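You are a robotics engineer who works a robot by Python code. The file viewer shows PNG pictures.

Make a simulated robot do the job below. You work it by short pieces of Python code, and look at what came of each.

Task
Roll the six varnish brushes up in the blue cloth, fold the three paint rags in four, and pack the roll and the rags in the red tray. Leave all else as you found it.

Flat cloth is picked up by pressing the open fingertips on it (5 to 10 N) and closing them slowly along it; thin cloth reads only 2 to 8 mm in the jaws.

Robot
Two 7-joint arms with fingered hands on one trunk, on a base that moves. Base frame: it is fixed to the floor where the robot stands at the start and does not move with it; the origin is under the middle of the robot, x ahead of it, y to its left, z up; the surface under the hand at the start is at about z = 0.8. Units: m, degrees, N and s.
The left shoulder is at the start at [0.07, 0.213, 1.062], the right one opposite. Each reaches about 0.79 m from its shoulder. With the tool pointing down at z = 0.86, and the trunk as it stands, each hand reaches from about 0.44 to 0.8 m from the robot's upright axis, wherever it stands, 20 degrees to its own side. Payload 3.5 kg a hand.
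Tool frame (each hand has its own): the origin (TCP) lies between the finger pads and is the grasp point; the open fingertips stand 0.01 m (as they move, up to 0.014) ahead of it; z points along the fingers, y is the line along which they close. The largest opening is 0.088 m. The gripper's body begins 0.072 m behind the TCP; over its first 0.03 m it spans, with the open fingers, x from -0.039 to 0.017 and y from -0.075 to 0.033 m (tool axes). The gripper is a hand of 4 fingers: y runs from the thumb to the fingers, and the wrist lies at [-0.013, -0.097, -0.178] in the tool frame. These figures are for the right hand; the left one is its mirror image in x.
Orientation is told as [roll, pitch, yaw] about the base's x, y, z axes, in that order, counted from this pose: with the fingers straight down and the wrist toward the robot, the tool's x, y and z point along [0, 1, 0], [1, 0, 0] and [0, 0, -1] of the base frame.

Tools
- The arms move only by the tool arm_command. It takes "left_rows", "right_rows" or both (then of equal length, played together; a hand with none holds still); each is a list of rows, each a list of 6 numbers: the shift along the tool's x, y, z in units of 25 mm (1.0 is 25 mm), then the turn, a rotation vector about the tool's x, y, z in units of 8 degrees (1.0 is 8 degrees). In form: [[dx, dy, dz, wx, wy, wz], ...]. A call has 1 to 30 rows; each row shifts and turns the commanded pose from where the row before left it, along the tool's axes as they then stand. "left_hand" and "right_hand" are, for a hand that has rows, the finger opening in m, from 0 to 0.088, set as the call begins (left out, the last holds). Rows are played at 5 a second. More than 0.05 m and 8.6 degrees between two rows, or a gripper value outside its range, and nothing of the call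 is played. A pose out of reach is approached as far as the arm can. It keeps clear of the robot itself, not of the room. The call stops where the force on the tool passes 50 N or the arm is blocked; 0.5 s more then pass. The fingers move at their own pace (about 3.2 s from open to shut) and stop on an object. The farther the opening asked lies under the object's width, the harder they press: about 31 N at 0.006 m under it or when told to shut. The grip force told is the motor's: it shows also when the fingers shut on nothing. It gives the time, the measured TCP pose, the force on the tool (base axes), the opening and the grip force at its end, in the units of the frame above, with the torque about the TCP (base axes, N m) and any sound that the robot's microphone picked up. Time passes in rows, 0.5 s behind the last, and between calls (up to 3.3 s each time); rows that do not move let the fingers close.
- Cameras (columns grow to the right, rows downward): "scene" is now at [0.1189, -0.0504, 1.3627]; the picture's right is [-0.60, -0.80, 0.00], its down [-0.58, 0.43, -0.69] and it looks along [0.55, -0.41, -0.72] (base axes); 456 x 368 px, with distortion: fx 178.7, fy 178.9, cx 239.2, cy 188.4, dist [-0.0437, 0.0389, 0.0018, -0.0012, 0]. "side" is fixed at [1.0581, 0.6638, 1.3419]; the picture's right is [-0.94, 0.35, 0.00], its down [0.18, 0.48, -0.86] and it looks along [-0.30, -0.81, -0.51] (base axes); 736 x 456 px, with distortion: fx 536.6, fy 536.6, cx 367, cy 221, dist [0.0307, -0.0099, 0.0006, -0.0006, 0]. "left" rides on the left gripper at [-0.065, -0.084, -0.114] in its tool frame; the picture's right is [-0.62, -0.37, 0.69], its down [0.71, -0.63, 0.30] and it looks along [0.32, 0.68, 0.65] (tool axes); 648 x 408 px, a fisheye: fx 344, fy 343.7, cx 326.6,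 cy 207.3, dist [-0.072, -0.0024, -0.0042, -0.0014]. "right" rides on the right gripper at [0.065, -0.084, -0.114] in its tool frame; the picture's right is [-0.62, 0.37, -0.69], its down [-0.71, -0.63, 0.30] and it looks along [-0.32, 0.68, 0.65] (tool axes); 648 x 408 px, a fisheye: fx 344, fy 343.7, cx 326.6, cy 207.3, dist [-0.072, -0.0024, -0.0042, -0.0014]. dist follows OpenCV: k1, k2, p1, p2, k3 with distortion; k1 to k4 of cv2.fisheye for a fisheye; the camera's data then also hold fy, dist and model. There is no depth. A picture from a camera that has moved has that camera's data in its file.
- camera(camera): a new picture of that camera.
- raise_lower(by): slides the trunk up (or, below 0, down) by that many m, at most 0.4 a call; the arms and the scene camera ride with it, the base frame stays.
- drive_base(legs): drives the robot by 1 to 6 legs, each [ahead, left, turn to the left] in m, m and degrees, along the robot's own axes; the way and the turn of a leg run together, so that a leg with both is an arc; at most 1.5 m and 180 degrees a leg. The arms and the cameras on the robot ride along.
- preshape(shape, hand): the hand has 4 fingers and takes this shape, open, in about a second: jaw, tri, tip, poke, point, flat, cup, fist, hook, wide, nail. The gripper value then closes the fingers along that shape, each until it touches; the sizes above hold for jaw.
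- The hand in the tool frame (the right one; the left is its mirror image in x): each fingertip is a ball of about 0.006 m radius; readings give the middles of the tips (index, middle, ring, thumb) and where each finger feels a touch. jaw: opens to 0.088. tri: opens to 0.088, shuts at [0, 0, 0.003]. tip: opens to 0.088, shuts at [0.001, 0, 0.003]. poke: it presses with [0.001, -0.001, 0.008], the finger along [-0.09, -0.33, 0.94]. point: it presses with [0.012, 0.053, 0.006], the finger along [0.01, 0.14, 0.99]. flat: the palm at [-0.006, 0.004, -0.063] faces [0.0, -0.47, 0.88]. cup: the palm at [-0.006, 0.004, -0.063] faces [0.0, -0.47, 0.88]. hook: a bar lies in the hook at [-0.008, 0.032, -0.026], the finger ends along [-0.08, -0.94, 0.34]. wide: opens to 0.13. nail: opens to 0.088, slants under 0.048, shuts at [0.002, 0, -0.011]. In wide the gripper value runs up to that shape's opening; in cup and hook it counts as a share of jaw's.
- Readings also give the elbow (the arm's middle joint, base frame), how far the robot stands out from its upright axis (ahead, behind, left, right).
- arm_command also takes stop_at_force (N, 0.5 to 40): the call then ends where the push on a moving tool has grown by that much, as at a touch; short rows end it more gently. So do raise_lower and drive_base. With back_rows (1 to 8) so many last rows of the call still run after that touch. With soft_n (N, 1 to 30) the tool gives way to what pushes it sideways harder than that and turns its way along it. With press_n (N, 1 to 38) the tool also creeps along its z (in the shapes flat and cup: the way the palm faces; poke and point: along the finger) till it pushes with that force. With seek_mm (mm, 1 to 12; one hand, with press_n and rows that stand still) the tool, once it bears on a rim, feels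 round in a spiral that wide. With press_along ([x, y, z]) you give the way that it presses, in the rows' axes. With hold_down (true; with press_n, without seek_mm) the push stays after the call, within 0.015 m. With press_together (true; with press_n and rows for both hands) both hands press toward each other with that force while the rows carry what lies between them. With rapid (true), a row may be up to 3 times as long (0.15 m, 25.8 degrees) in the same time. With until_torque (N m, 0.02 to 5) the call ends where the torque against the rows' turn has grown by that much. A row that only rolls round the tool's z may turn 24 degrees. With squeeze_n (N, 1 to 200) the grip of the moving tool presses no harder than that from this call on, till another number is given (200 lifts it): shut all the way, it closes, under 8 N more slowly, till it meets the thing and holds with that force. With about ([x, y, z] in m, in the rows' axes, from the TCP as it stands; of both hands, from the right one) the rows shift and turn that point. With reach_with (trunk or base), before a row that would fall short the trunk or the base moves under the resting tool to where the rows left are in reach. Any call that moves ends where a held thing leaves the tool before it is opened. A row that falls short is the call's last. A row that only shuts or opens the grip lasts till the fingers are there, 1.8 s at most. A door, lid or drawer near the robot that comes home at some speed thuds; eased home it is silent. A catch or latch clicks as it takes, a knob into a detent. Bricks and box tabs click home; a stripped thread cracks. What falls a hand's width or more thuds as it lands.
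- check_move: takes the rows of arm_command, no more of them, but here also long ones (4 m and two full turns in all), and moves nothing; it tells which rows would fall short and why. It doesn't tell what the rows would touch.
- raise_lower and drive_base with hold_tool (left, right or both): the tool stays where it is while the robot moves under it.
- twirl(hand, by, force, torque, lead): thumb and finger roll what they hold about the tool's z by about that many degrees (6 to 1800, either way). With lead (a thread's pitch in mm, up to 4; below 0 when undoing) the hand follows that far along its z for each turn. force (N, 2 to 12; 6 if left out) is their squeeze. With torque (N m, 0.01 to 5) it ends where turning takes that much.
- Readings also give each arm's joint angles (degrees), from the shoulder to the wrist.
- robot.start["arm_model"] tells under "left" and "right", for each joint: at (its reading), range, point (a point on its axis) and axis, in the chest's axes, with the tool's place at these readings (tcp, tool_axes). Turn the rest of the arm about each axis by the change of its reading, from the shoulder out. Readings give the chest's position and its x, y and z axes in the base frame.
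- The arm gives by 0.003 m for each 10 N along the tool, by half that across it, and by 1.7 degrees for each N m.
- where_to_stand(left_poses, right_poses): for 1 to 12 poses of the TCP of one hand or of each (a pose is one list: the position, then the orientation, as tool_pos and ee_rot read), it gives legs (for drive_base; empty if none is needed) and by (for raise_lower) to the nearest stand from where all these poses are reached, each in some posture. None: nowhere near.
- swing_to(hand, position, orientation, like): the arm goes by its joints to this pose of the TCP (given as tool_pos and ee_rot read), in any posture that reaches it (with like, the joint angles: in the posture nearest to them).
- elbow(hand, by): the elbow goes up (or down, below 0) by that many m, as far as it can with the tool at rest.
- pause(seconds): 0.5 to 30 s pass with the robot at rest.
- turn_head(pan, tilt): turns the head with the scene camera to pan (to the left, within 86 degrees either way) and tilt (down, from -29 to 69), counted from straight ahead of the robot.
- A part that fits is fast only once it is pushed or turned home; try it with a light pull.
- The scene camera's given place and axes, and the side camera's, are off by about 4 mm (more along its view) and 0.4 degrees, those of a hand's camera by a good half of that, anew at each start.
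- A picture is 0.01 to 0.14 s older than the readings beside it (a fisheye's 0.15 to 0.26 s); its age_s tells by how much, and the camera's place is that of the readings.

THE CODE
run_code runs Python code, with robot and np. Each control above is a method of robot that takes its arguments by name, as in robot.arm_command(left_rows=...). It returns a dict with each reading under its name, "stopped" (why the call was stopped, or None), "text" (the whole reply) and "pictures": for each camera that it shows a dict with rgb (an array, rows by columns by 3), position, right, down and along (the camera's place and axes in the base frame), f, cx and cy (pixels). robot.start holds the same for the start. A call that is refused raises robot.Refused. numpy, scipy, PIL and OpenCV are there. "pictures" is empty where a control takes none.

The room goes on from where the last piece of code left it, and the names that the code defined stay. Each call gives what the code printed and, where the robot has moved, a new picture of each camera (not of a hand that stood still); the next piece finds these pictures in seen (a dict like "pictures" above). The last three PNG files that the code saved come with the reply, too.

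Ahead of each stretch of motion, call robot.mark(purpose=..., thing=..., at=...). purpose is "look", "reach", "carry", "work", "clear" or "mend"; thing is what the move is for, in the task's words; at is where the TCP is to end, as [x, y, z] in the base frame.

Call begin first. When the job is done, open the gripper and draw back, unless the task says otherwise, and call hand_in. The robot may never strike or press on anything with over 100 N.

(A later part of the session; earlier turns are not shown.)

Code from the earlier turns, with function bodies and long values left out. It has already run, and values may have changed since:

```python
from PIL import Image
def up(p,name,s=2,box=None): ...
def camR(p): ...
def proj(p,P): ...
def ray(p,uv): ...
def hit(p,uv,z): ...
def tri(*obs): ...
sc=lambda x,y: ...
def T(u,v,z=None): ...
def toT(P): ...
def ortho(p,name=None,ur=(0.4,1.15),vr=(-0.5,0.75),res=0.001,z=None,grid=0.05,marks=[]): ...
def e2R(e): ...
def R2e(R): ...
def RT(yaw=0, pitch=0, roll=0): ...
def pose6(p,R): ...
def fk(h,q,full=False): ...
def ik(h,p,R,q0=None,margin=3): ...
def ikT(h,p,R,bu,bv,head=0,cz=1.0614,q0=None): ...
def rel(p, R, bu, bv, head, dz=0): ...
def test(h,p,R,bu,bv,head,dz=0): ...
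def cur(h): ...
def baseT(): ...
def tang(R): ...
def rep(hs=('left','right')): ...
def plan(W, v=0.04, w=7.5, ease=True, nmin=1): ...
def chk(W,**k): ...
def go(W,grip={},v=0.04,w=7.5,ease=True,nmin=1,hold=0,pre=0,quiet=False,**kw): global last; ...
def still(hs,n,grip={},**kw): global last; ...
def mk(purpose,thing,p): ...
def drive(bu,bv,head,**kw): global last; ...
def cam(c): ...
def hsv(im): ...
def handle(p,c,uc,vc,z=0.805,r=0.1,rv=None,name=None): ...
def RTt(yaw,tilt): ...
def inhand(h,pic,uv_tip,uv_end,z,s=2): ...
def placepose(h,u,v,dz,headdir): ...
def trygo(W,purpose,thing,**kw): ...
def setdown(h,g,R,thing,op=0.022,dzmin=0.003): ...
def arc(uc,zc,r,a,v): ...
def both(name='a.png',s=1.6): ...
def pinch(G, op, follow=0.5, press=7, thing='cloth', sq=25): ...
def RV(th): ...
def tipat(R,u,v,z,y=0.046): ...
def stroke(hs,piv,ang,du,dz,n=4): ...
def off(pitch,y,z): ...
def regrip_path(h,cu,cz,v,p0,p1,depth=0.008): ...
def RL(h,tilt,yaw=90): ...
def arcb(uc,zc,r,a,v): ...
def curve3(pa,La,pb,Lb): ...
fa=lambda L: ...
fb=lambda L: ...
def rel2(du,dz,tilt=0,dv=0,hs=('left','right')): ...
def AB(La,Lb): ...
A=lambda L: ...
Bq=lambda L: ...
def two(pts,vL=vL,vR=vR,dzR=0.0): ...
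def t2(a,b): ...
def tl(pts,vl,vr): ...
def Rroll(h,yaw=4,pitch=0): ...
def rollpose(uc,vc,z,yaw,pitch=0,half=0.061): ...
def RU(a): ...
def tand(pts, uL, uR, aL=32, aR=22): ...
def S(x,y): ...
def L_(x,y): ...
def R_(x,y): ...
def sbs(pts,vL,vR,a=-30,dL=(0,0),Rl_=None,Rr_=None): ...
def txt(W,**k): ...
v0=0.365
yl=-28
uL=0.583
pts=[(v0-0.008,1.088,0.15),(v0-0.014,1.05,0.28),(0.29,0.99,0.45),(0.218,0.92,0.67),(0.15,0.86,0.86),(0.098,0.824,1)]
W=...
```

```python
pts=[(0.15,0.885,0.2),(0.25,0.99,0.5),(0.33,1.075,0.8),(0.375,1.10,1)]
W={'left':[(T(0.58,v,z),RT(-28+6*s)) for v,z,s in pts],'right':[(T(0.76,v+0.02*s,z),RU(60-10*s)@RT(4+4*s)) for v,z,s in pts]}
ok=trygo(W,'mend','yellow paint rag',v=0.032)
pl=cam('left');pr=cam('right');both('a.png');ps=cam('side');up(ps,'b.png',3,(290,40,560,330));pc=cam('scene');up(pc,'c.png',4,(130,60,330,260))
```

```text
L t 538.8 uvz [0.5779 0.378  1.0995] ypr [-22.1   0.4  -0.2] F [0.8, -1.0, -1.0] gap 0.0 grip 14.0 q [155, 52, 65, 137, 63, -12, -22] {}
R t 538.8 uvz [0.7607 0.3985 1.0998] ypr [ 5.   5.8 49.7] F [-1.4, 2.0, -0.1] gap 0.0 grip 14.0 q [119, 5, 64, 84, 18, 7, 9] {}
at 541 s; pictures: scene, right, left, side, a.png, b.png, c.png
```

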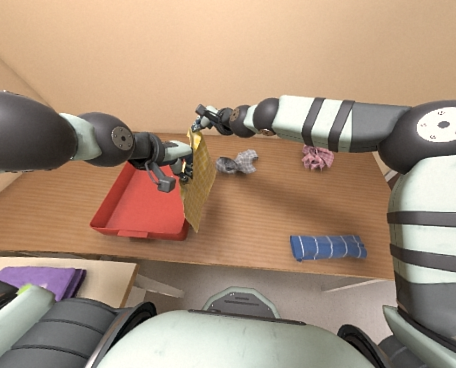

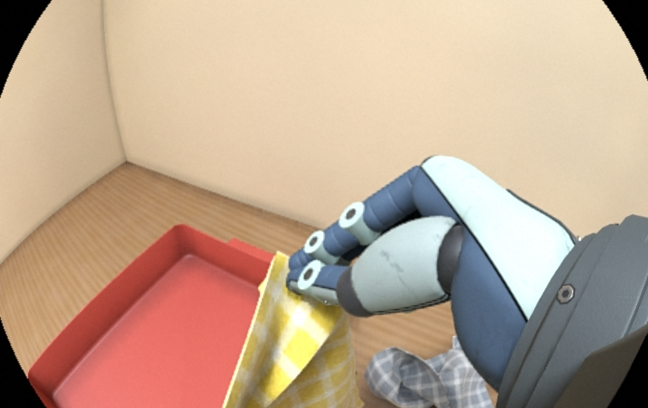

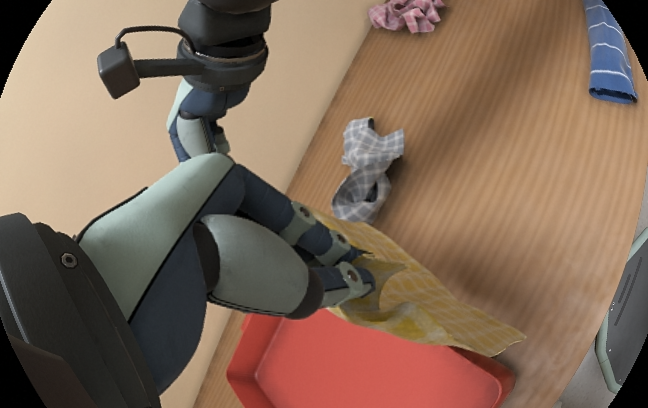

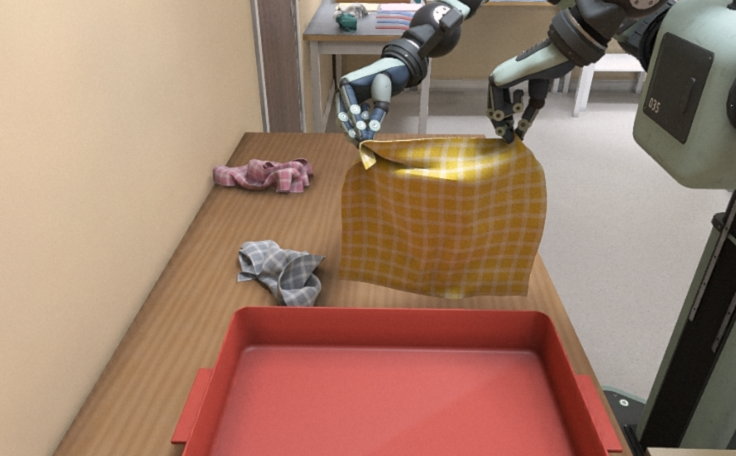

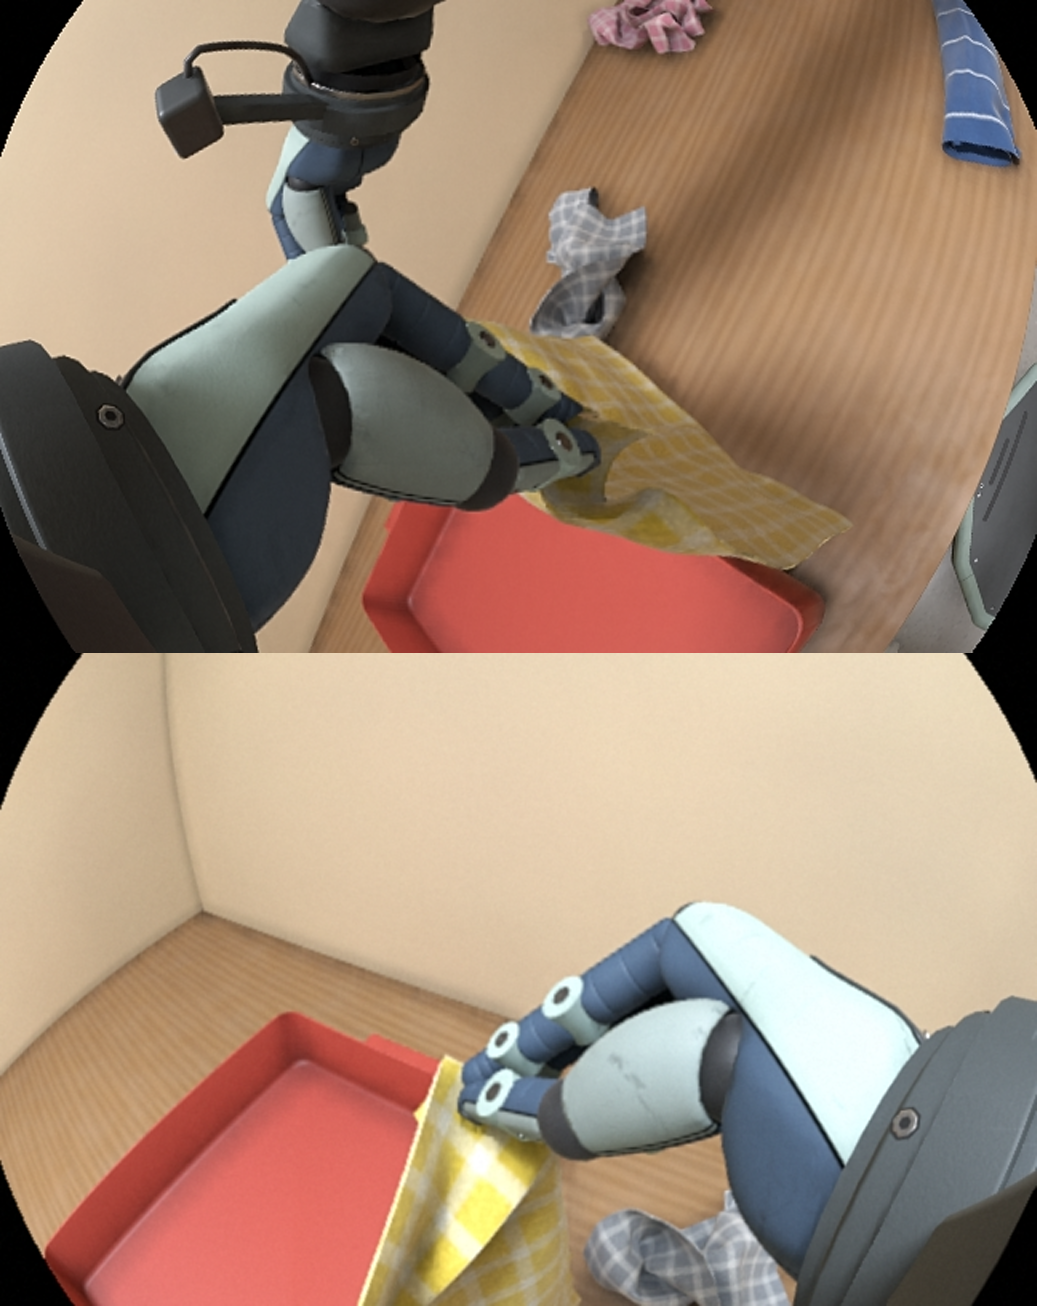

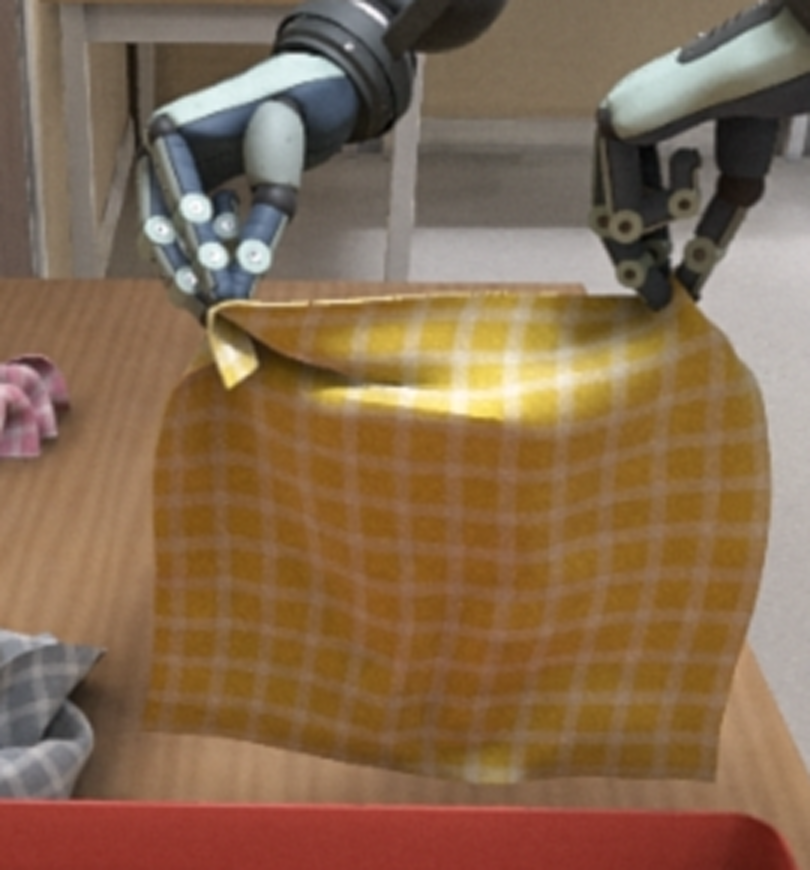

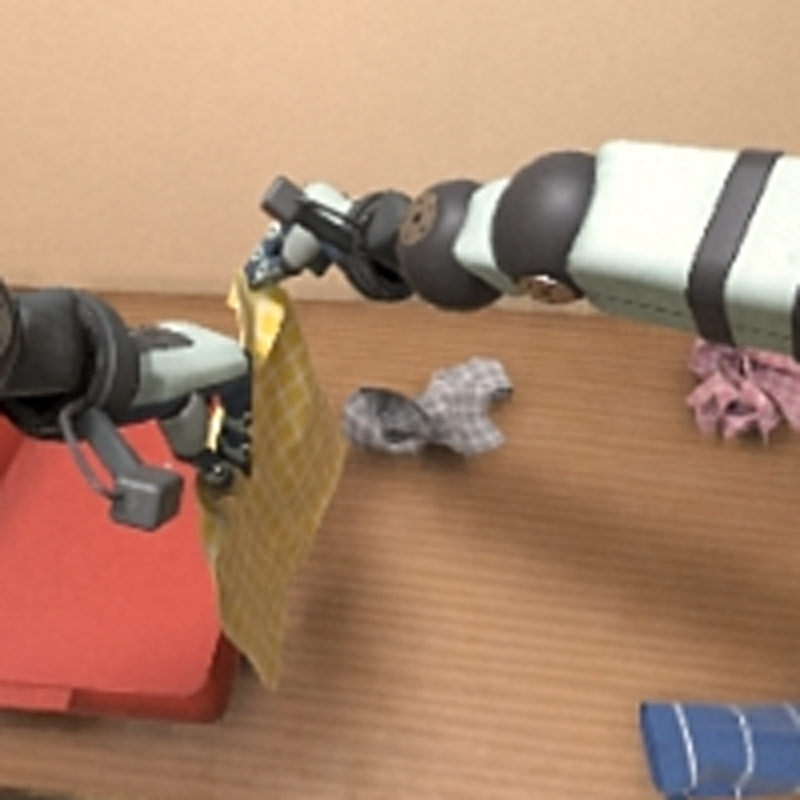

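```python
for nm,obs in {'near':[(ps,(290+716/3,40+780/3)),(pc,(130+274/4,60+690/4)),(pl,(851/1.6,524/1.6))],'far':[(ps,(290+143/3,40+727/3)),(pc,(130+345/4,60+455/4)),(pl,(597/1.6,338/1.6))]}.items():
    X,e=tri(*obs);print(nm,toT(X).round(3),np.round(e,4))
pts=[(0.345,1.076,0.1),(0.30,1.056,0.3),(0.25,1.025,0.55),(0.195,0.98,0.8),(0.16,0.94,1)]
W={'left':[(T(0.577,v,z),RU(-8*s)@RT(-22-3*s)) for v,z,s in pts],'right':[(T(0.757,v+0.02*(1-s),z),RU(50-22*s)@RT(8)) for v,z,s in pts]}
print(txt(W,v=0.02))
```

```text
near [0.524 0.383 0.848] [0.0047 0.0027 0.0058]
far [0.797 0.354 0.85 ] [0.0036 0.0128 0.0112]
15 rows: every row is in reach
at 543 s; pictures: scene, side
```

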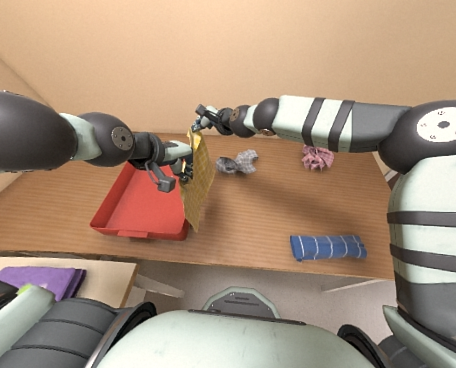

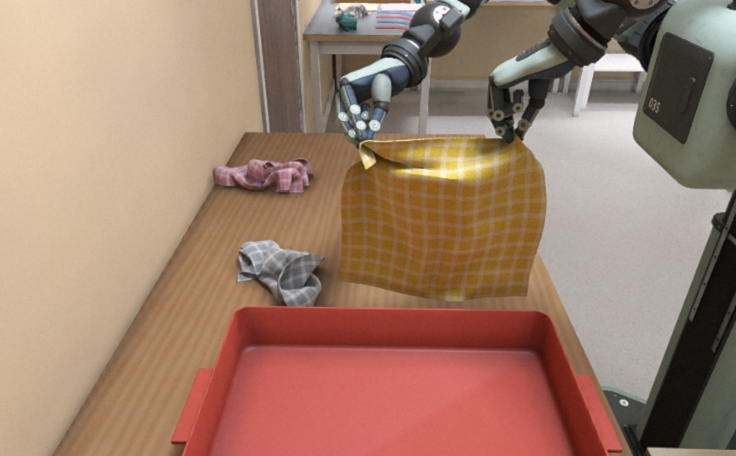

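```python
pts=[(0.374,1.07,0.0),(0.338,1.045,0.15),(0.295,1.026,0.33),(0.245,0.998,0.55),(0.195,0.96,0.8),(0.16,0.927,1)]
W={'left':[(T(0.577,v,z),RU(-8*s)@RT(-22-3*s)) for v,z,s in pts],'right':[(T(0.757,v+0.022*(1-s),z),RU(50-22*s)@RT(8)) for v,z,s in pts]}
ok=trygo(W,'work','yellow paint rag',v=0.02)
pl=cam('left');pr=cam('right');both('a.png');ps=cam('side');up(ps,'b.png',4,(310,120,540,330));pc=cam('scene')
Image.fromarray(np.hstack([ortho(p,None,ur=(0.46,0.88),vr=(0.05,0.45),res=0.0008,z=0.80) for p in (ps,pc,pr)])).save('c.png')
```

```text
L t 547.3 uvz [0.579  0.1598 0.9264] ypr [-24.6   3.2  -6.9] F [-0.2, -0.7, -0.8] gap 0.0 grip 13.8 q [122, 4, 63, 126, 50, 28, 6] {}
R t 547.3 uvz [0.7586 0.1588 0.9267] ypr [ 7.1  3.9 27.8] F [0.0, 1.1, 0.1] gap 0.0 grip 14.1 q [116, 30, 42, 101, 12, 10, -20] {}
at 547 s; pictures: scene, right, left, side, a.png, b.png, c.png
```

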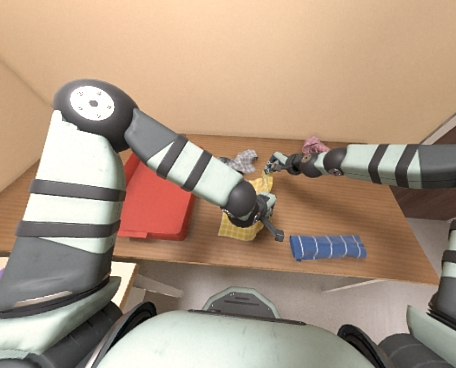

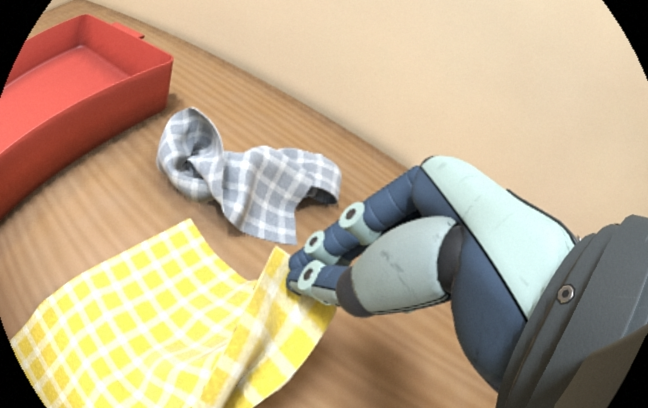

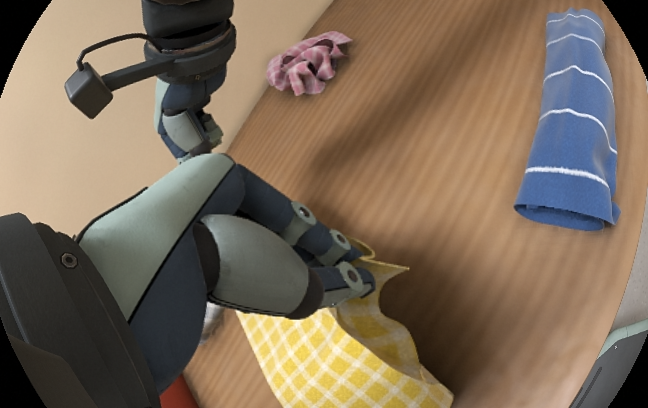

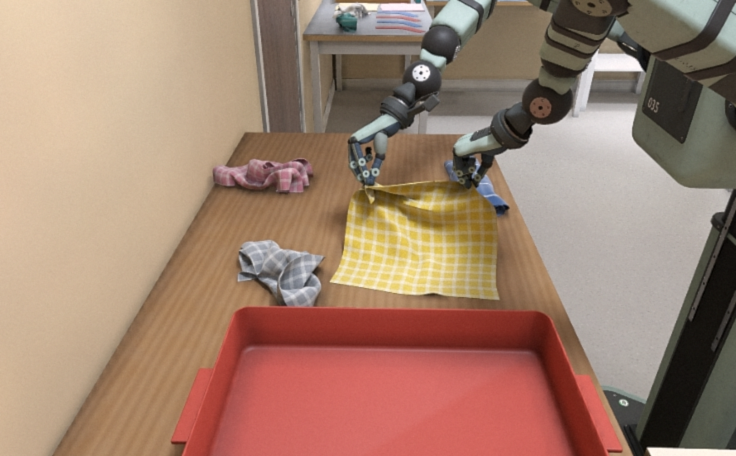

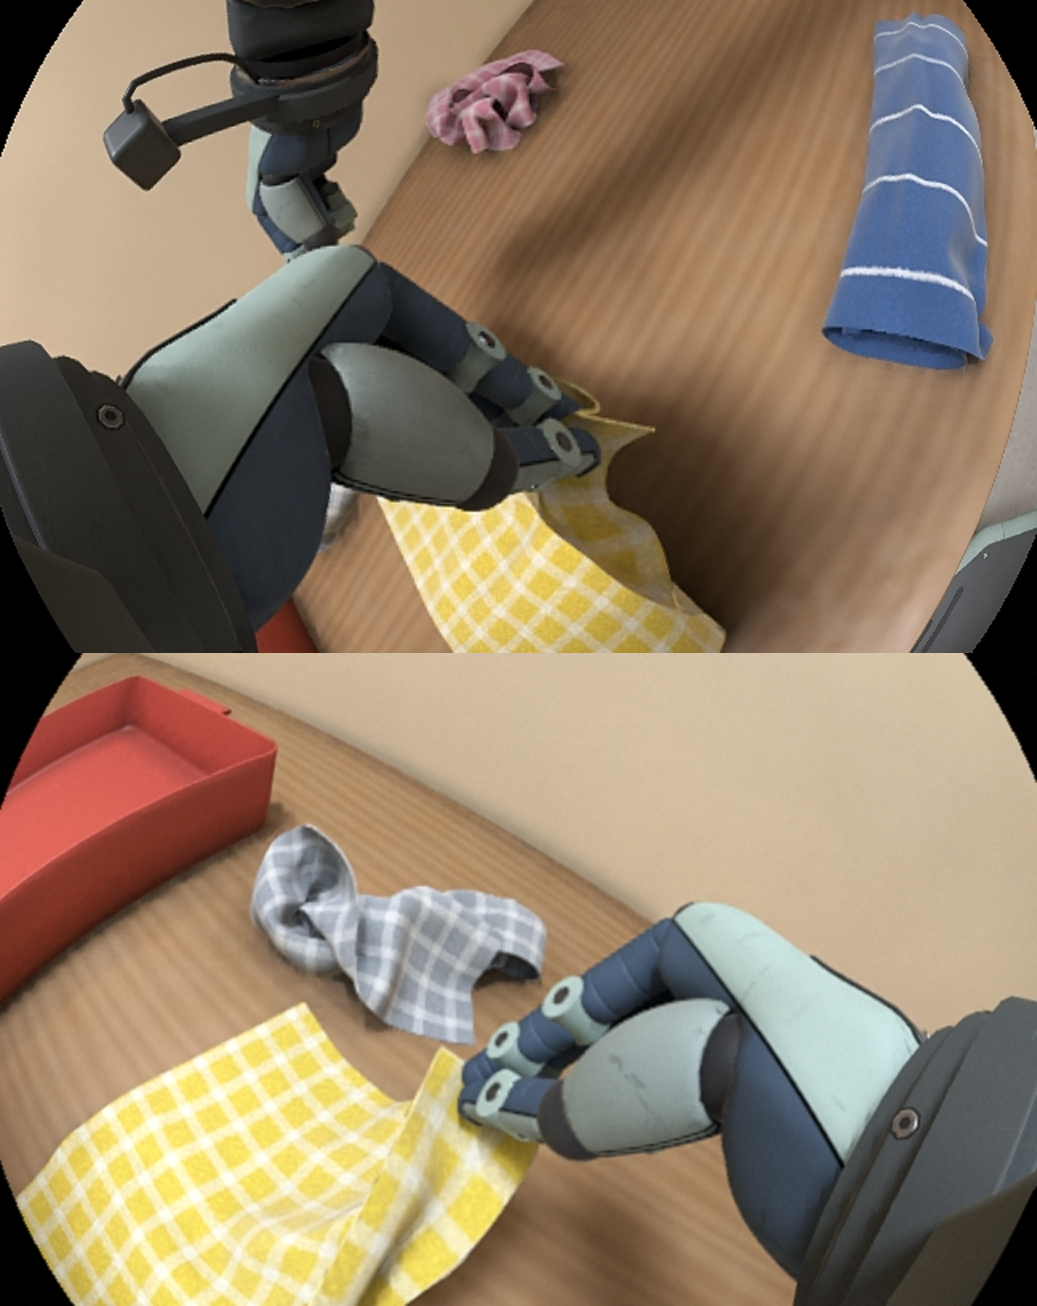

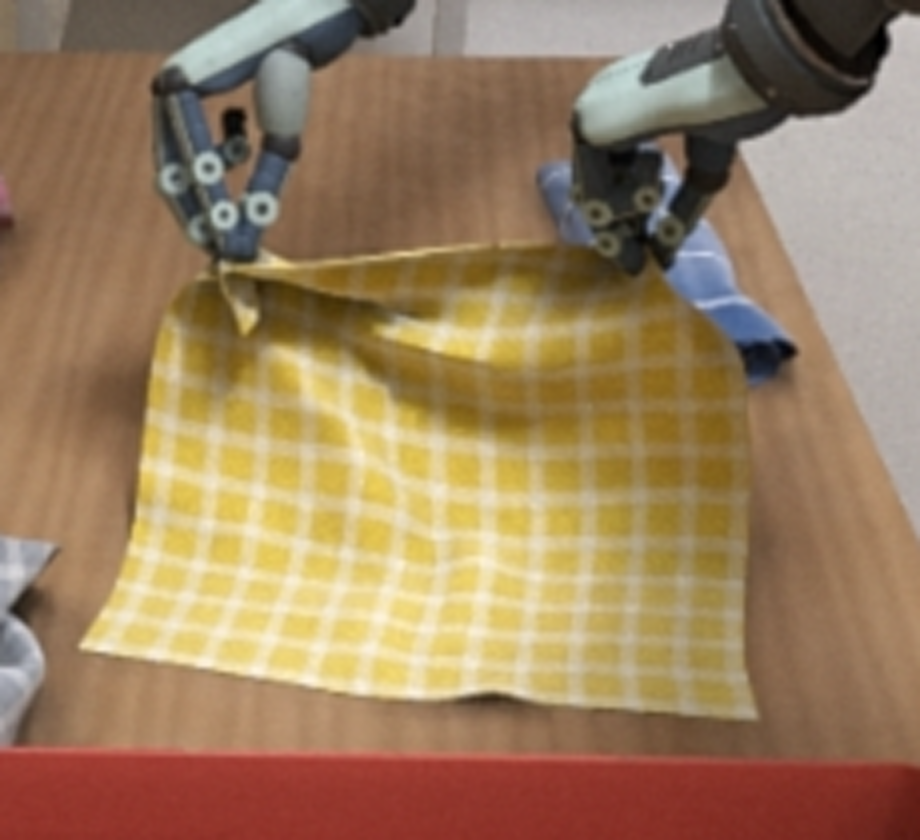

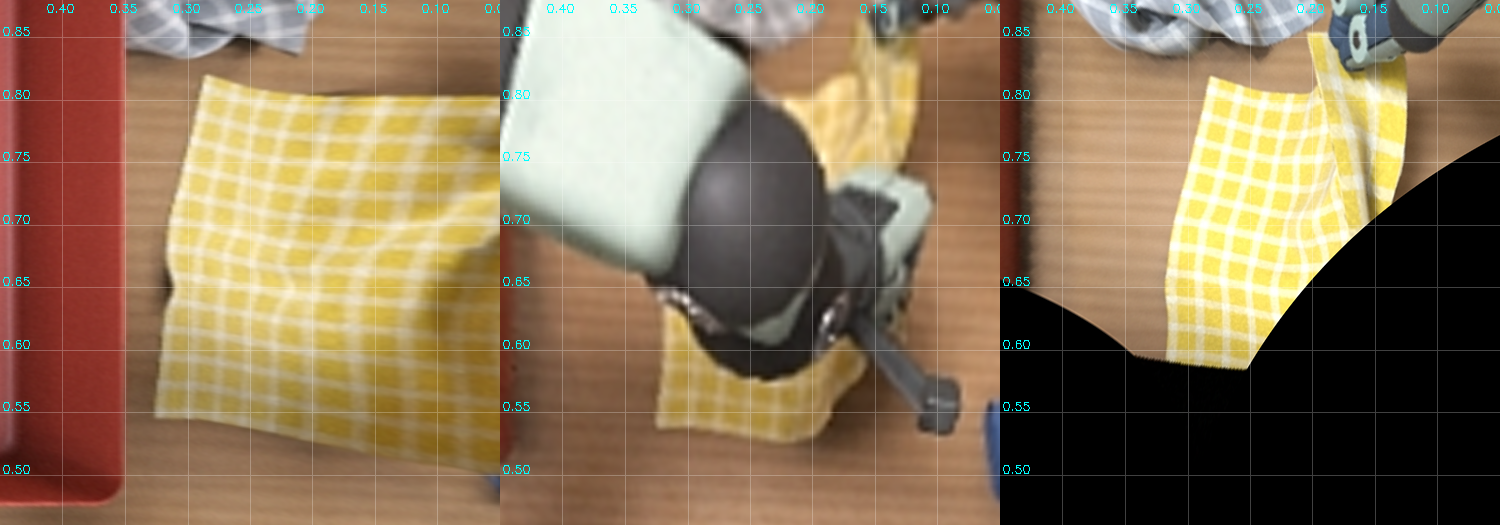

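```python
e=np.array([0.989,-0.148]);n_=np.array([-0.148,-0.989]);c0=np.array([0.679,0.310])
pts=[(0.172,0.902,-8,-28,22),(0.185,0.888,-8,-30,16),(0.15,0.893,-14,-26,12),(0.10,0.88,-24,-20,6),(0.058,0.852,-32,-15,0),(0.038,0.827,-36,-12,-5)]
W={'left':[],'right':[]}
for d,z,rl,yl,rr in pts:
    c=c0+n_*d;a=c-e*0.091;b=c+e*0.091
    W['left'].append((T(a[0],a[1],z),RU(rl)@RT(yl)));W['right'].append((T(b[0],b[1],z),RU(rr)@RT(2)))
ok=trygo(W,'work','yellow paint rag',v=0.015)
pl=cam('left');pr=cam('right');both('a.png');ps=cam('side');up(ps,'b.png',4,(310,150,540,330));pc=cam('scene')
```

```text
L t 551.6 uvz [0.5829 0.2859 0.827 ] ypr [ -9.8   6.7 -35.2] F [-0.6, 0.5, -1.2] gap 0.0 grip 13.6 q [87, 53, 44, 130, -16, 34, -61] {}
R t 551.6 uvz [0.7641 0.2584 0.8268] ypr [ 2.1 -0.  -5. ] F [-0.4, 1.0, 0.4] gap 0.0 grip 14.2 q [103, -15, 44, 69, 48, 9, -5] {}
at 552 s; pictures: scene, right, left, side, a.png, b.png
```

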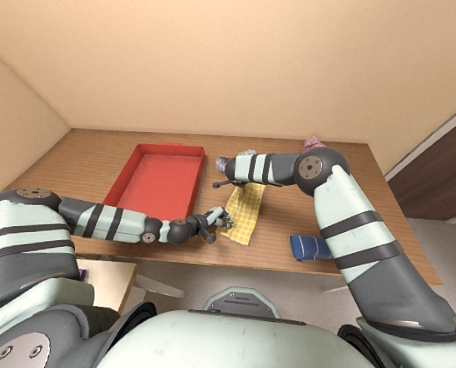

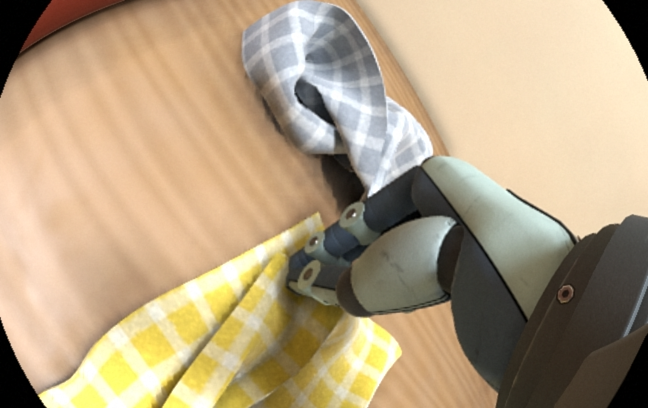

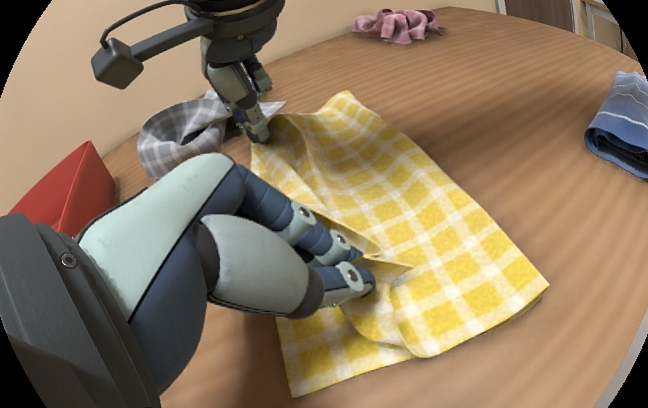

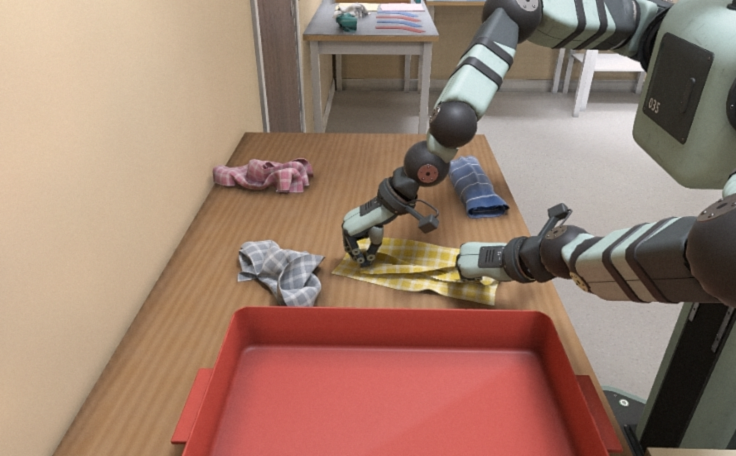

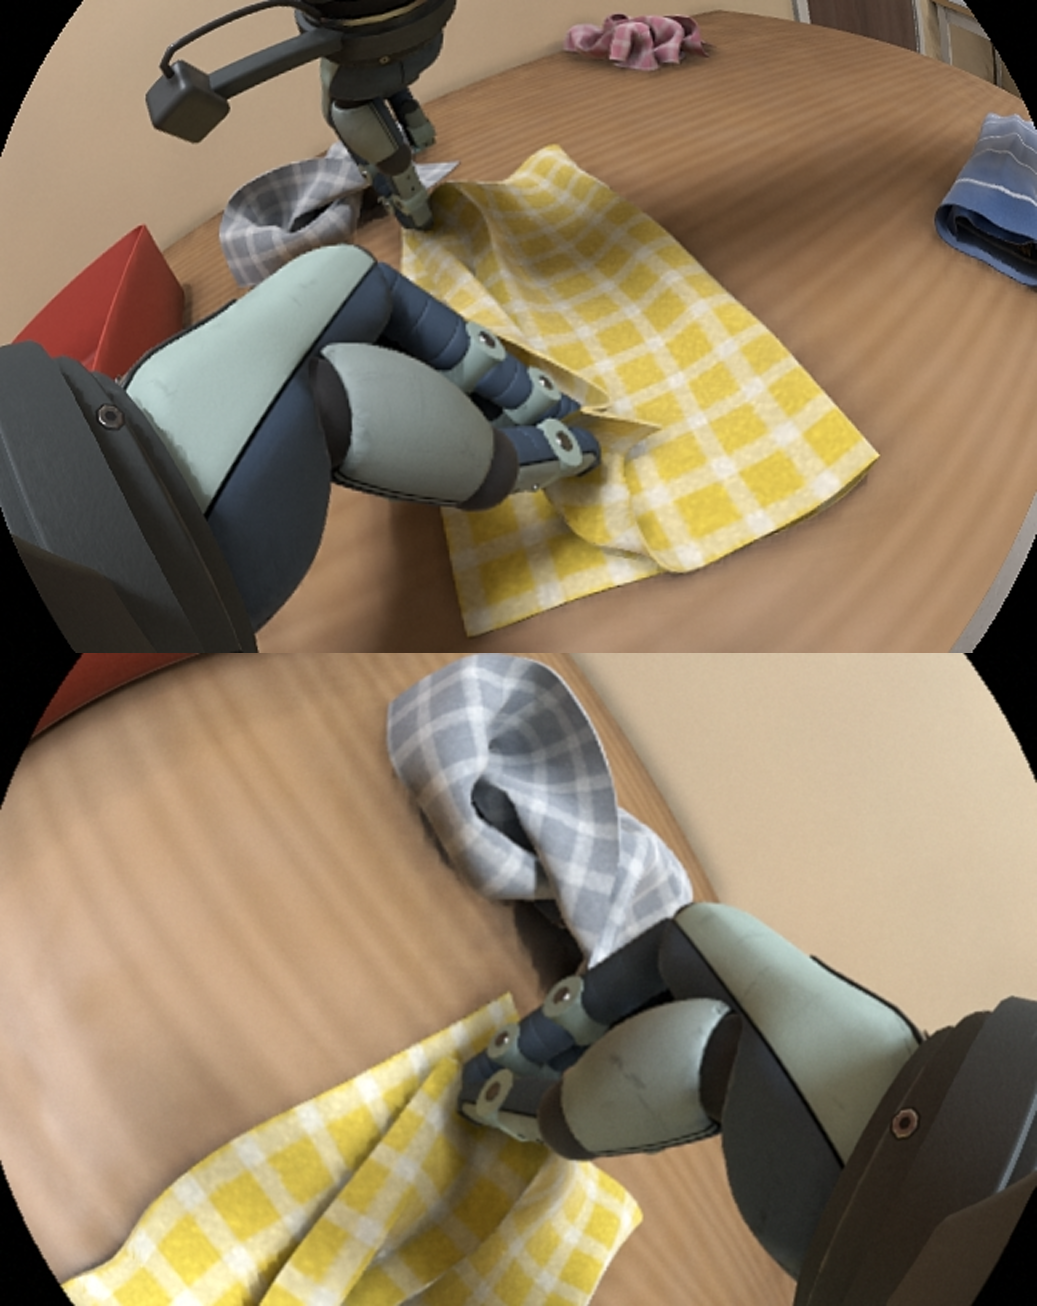

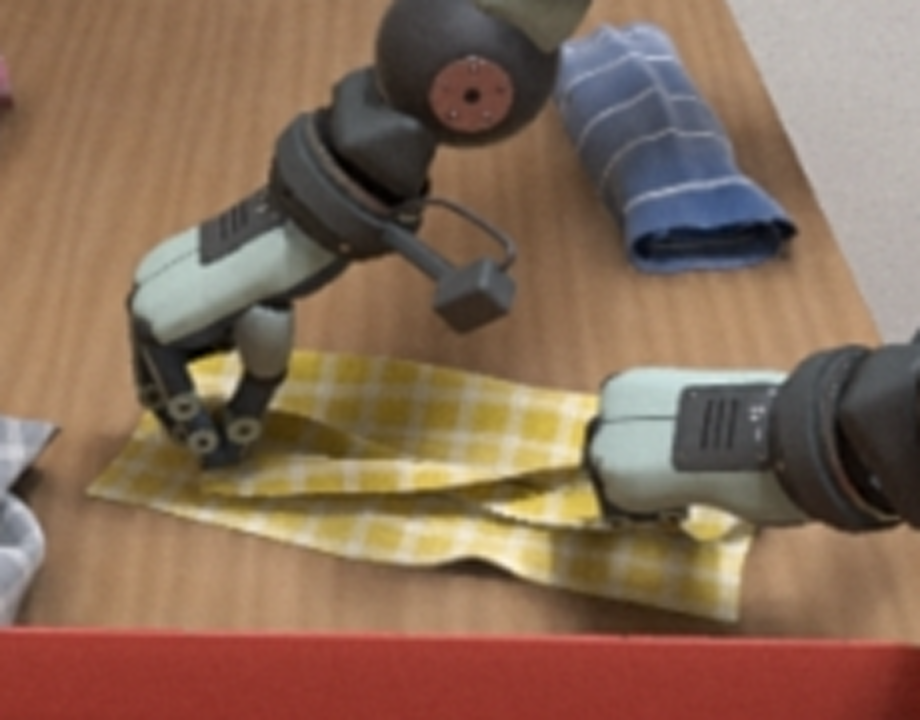

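```python
pL,RL0=cur('left');pR,RR0=cur('right')
W={'left':[(T(0.570,0.296,0.827),RL0),(T(0.562,0.312,0.845),RU(-28)@RT(-14)),(T(0.565,0.315,0.885),RU(-12)@RT(-20))],
   'right':[(T(0.778,0.262,0.826),RR0),(T(0.788,0.272,0.845),RR0),(T(0.785,0.26,0.885),RU(5)@RT(10))]}
ok=trygo(W,'clear','yellow paint rag',grip={'left':0.032,'right':0.032},v=[0.003,0.01,0.018])
pl=cam('left');pr=cam('right');both('a.png');ps=cam('side');up(ps,'b.png',4,(310,170,540,330));pc=cam('scene')
Image.fromarray(np.hstack([ortho(p,None,ur=(0.48,0.86),vr=(0.08,0.38),res=0.0006,z=0.803) for p in (ps,pl,pr)])).save('c.png')
```

```text
L t 554.4 uvz [0.5642 0.3146 0.8844] ypr [-19.5   4.3 -11.5] F [-0.9, -0.3, -0.8] gap 0.0318 grip 0.0 q [118, 42, 42, 143, 26, 42, -30] {}
R t 554.4 uvz [0.7843 0.2596 0.885 ] ypr [9.8 0.5 4.8] F [-0.3, 0.4, 0.7] gap 0.0316 grip 0.0 q [109, -2, 50, 76, 38, 7, -15] {}
at 554 s; pictures: scene, right, left, side, a.png, b.png, c.png
```

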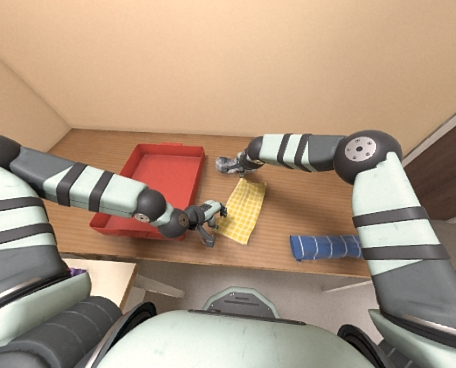

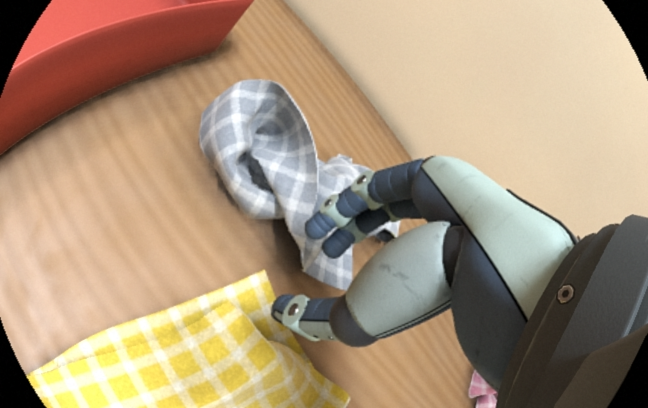

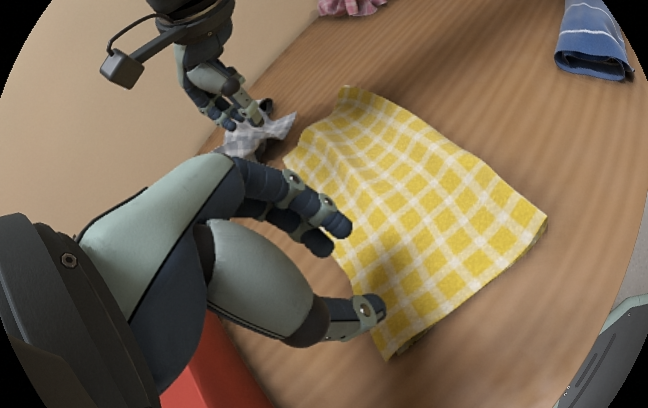

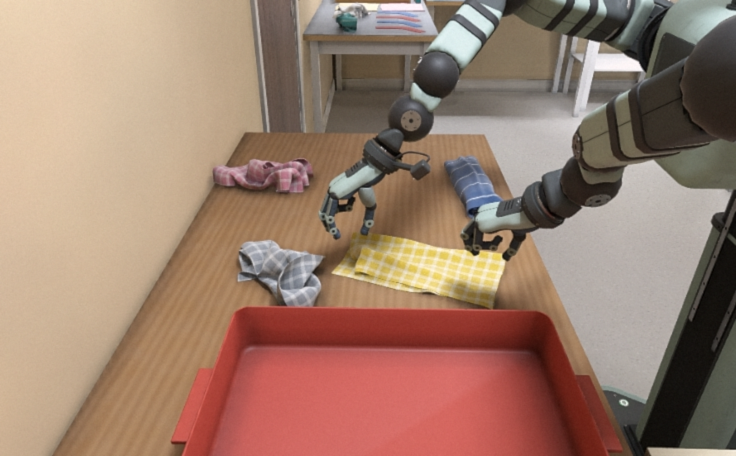

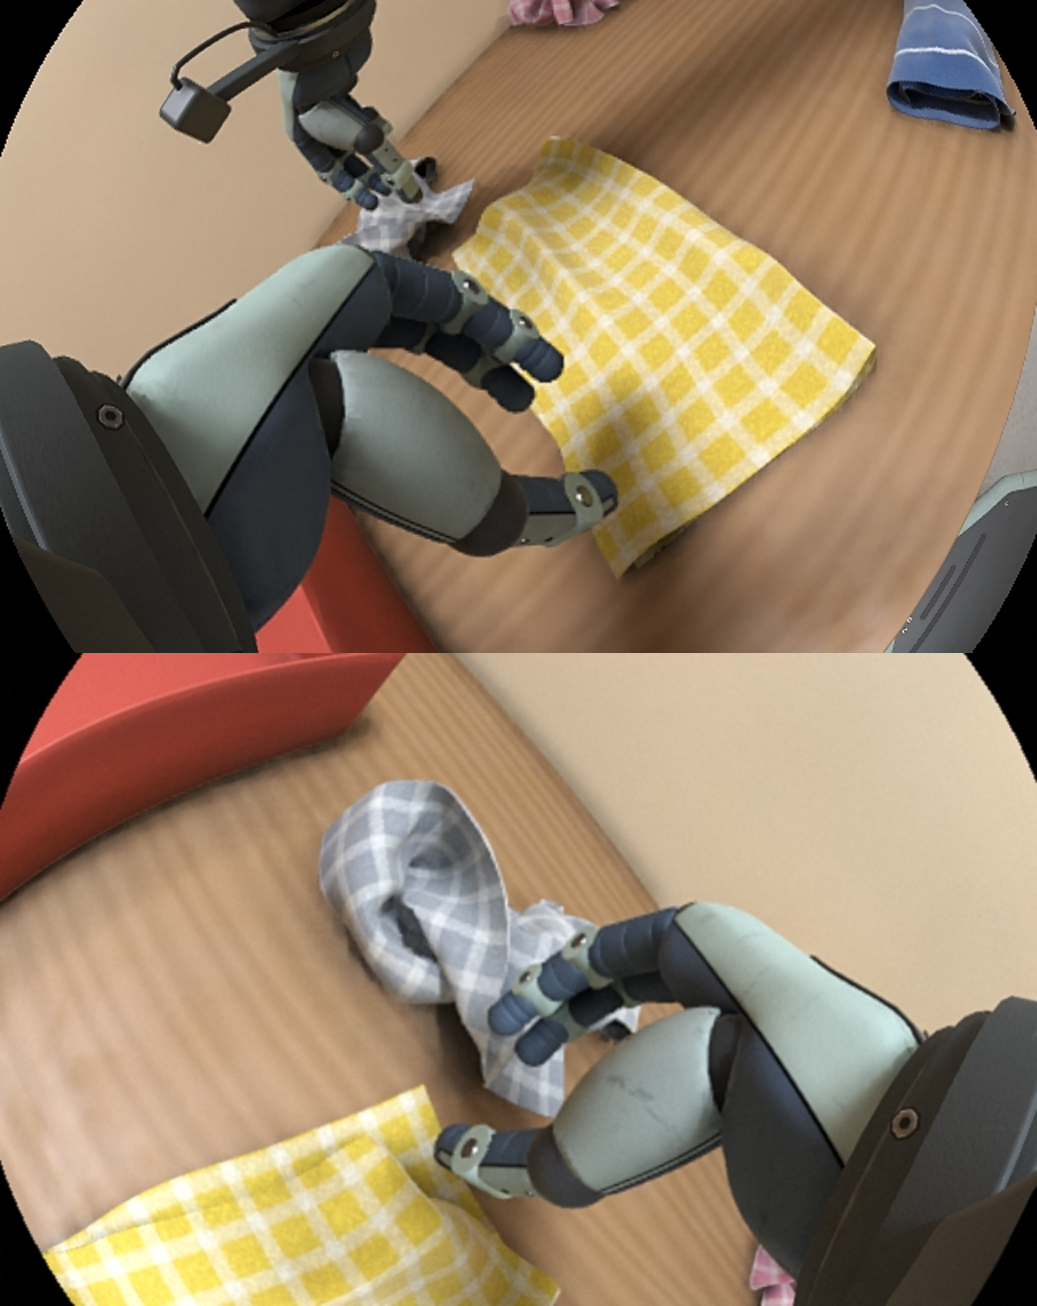

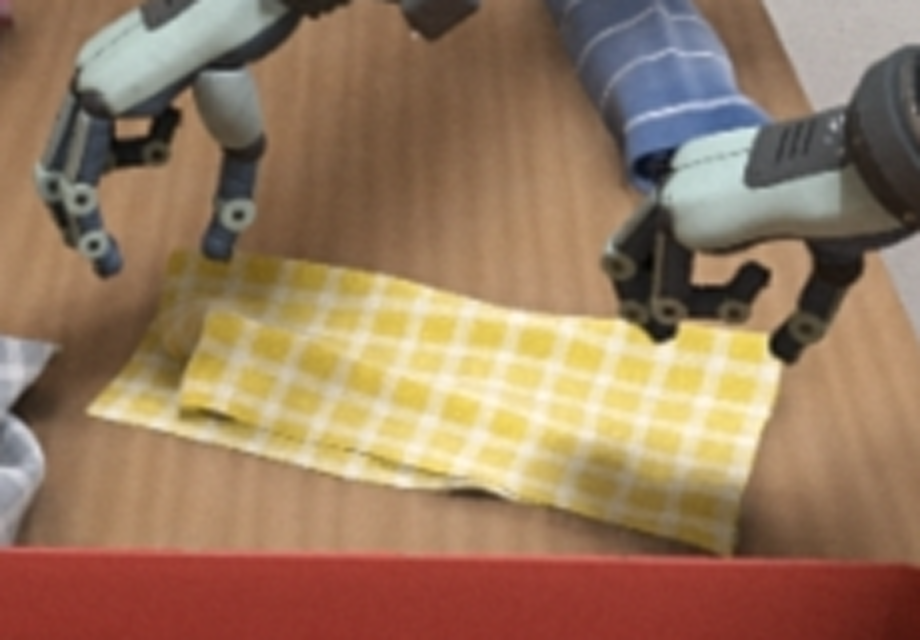

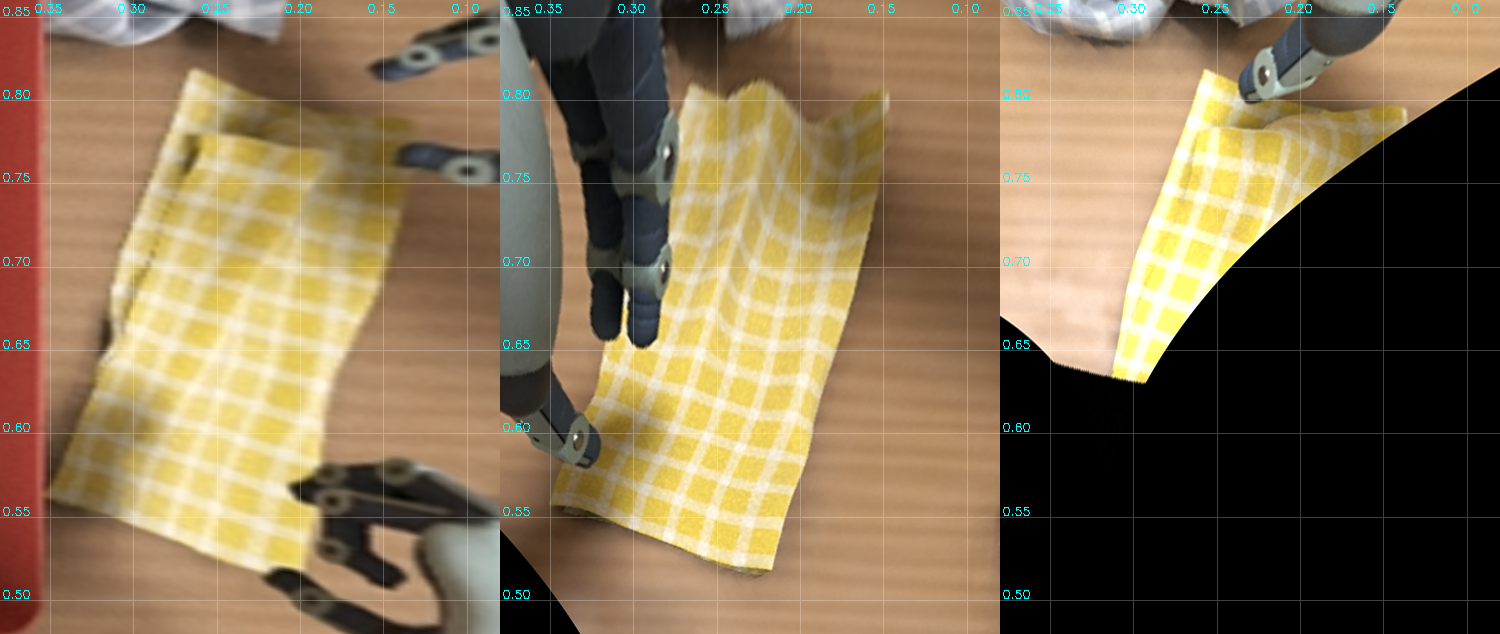

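```python
up(pr,'a.png',4,(120,240,380,408));up(ps,'b.png',12,(325,225,415,295));up(pl,'c.png',6,(260,70,420,200))
```

```text
at 554 s; pictures: a.png, b.png, c.png
```

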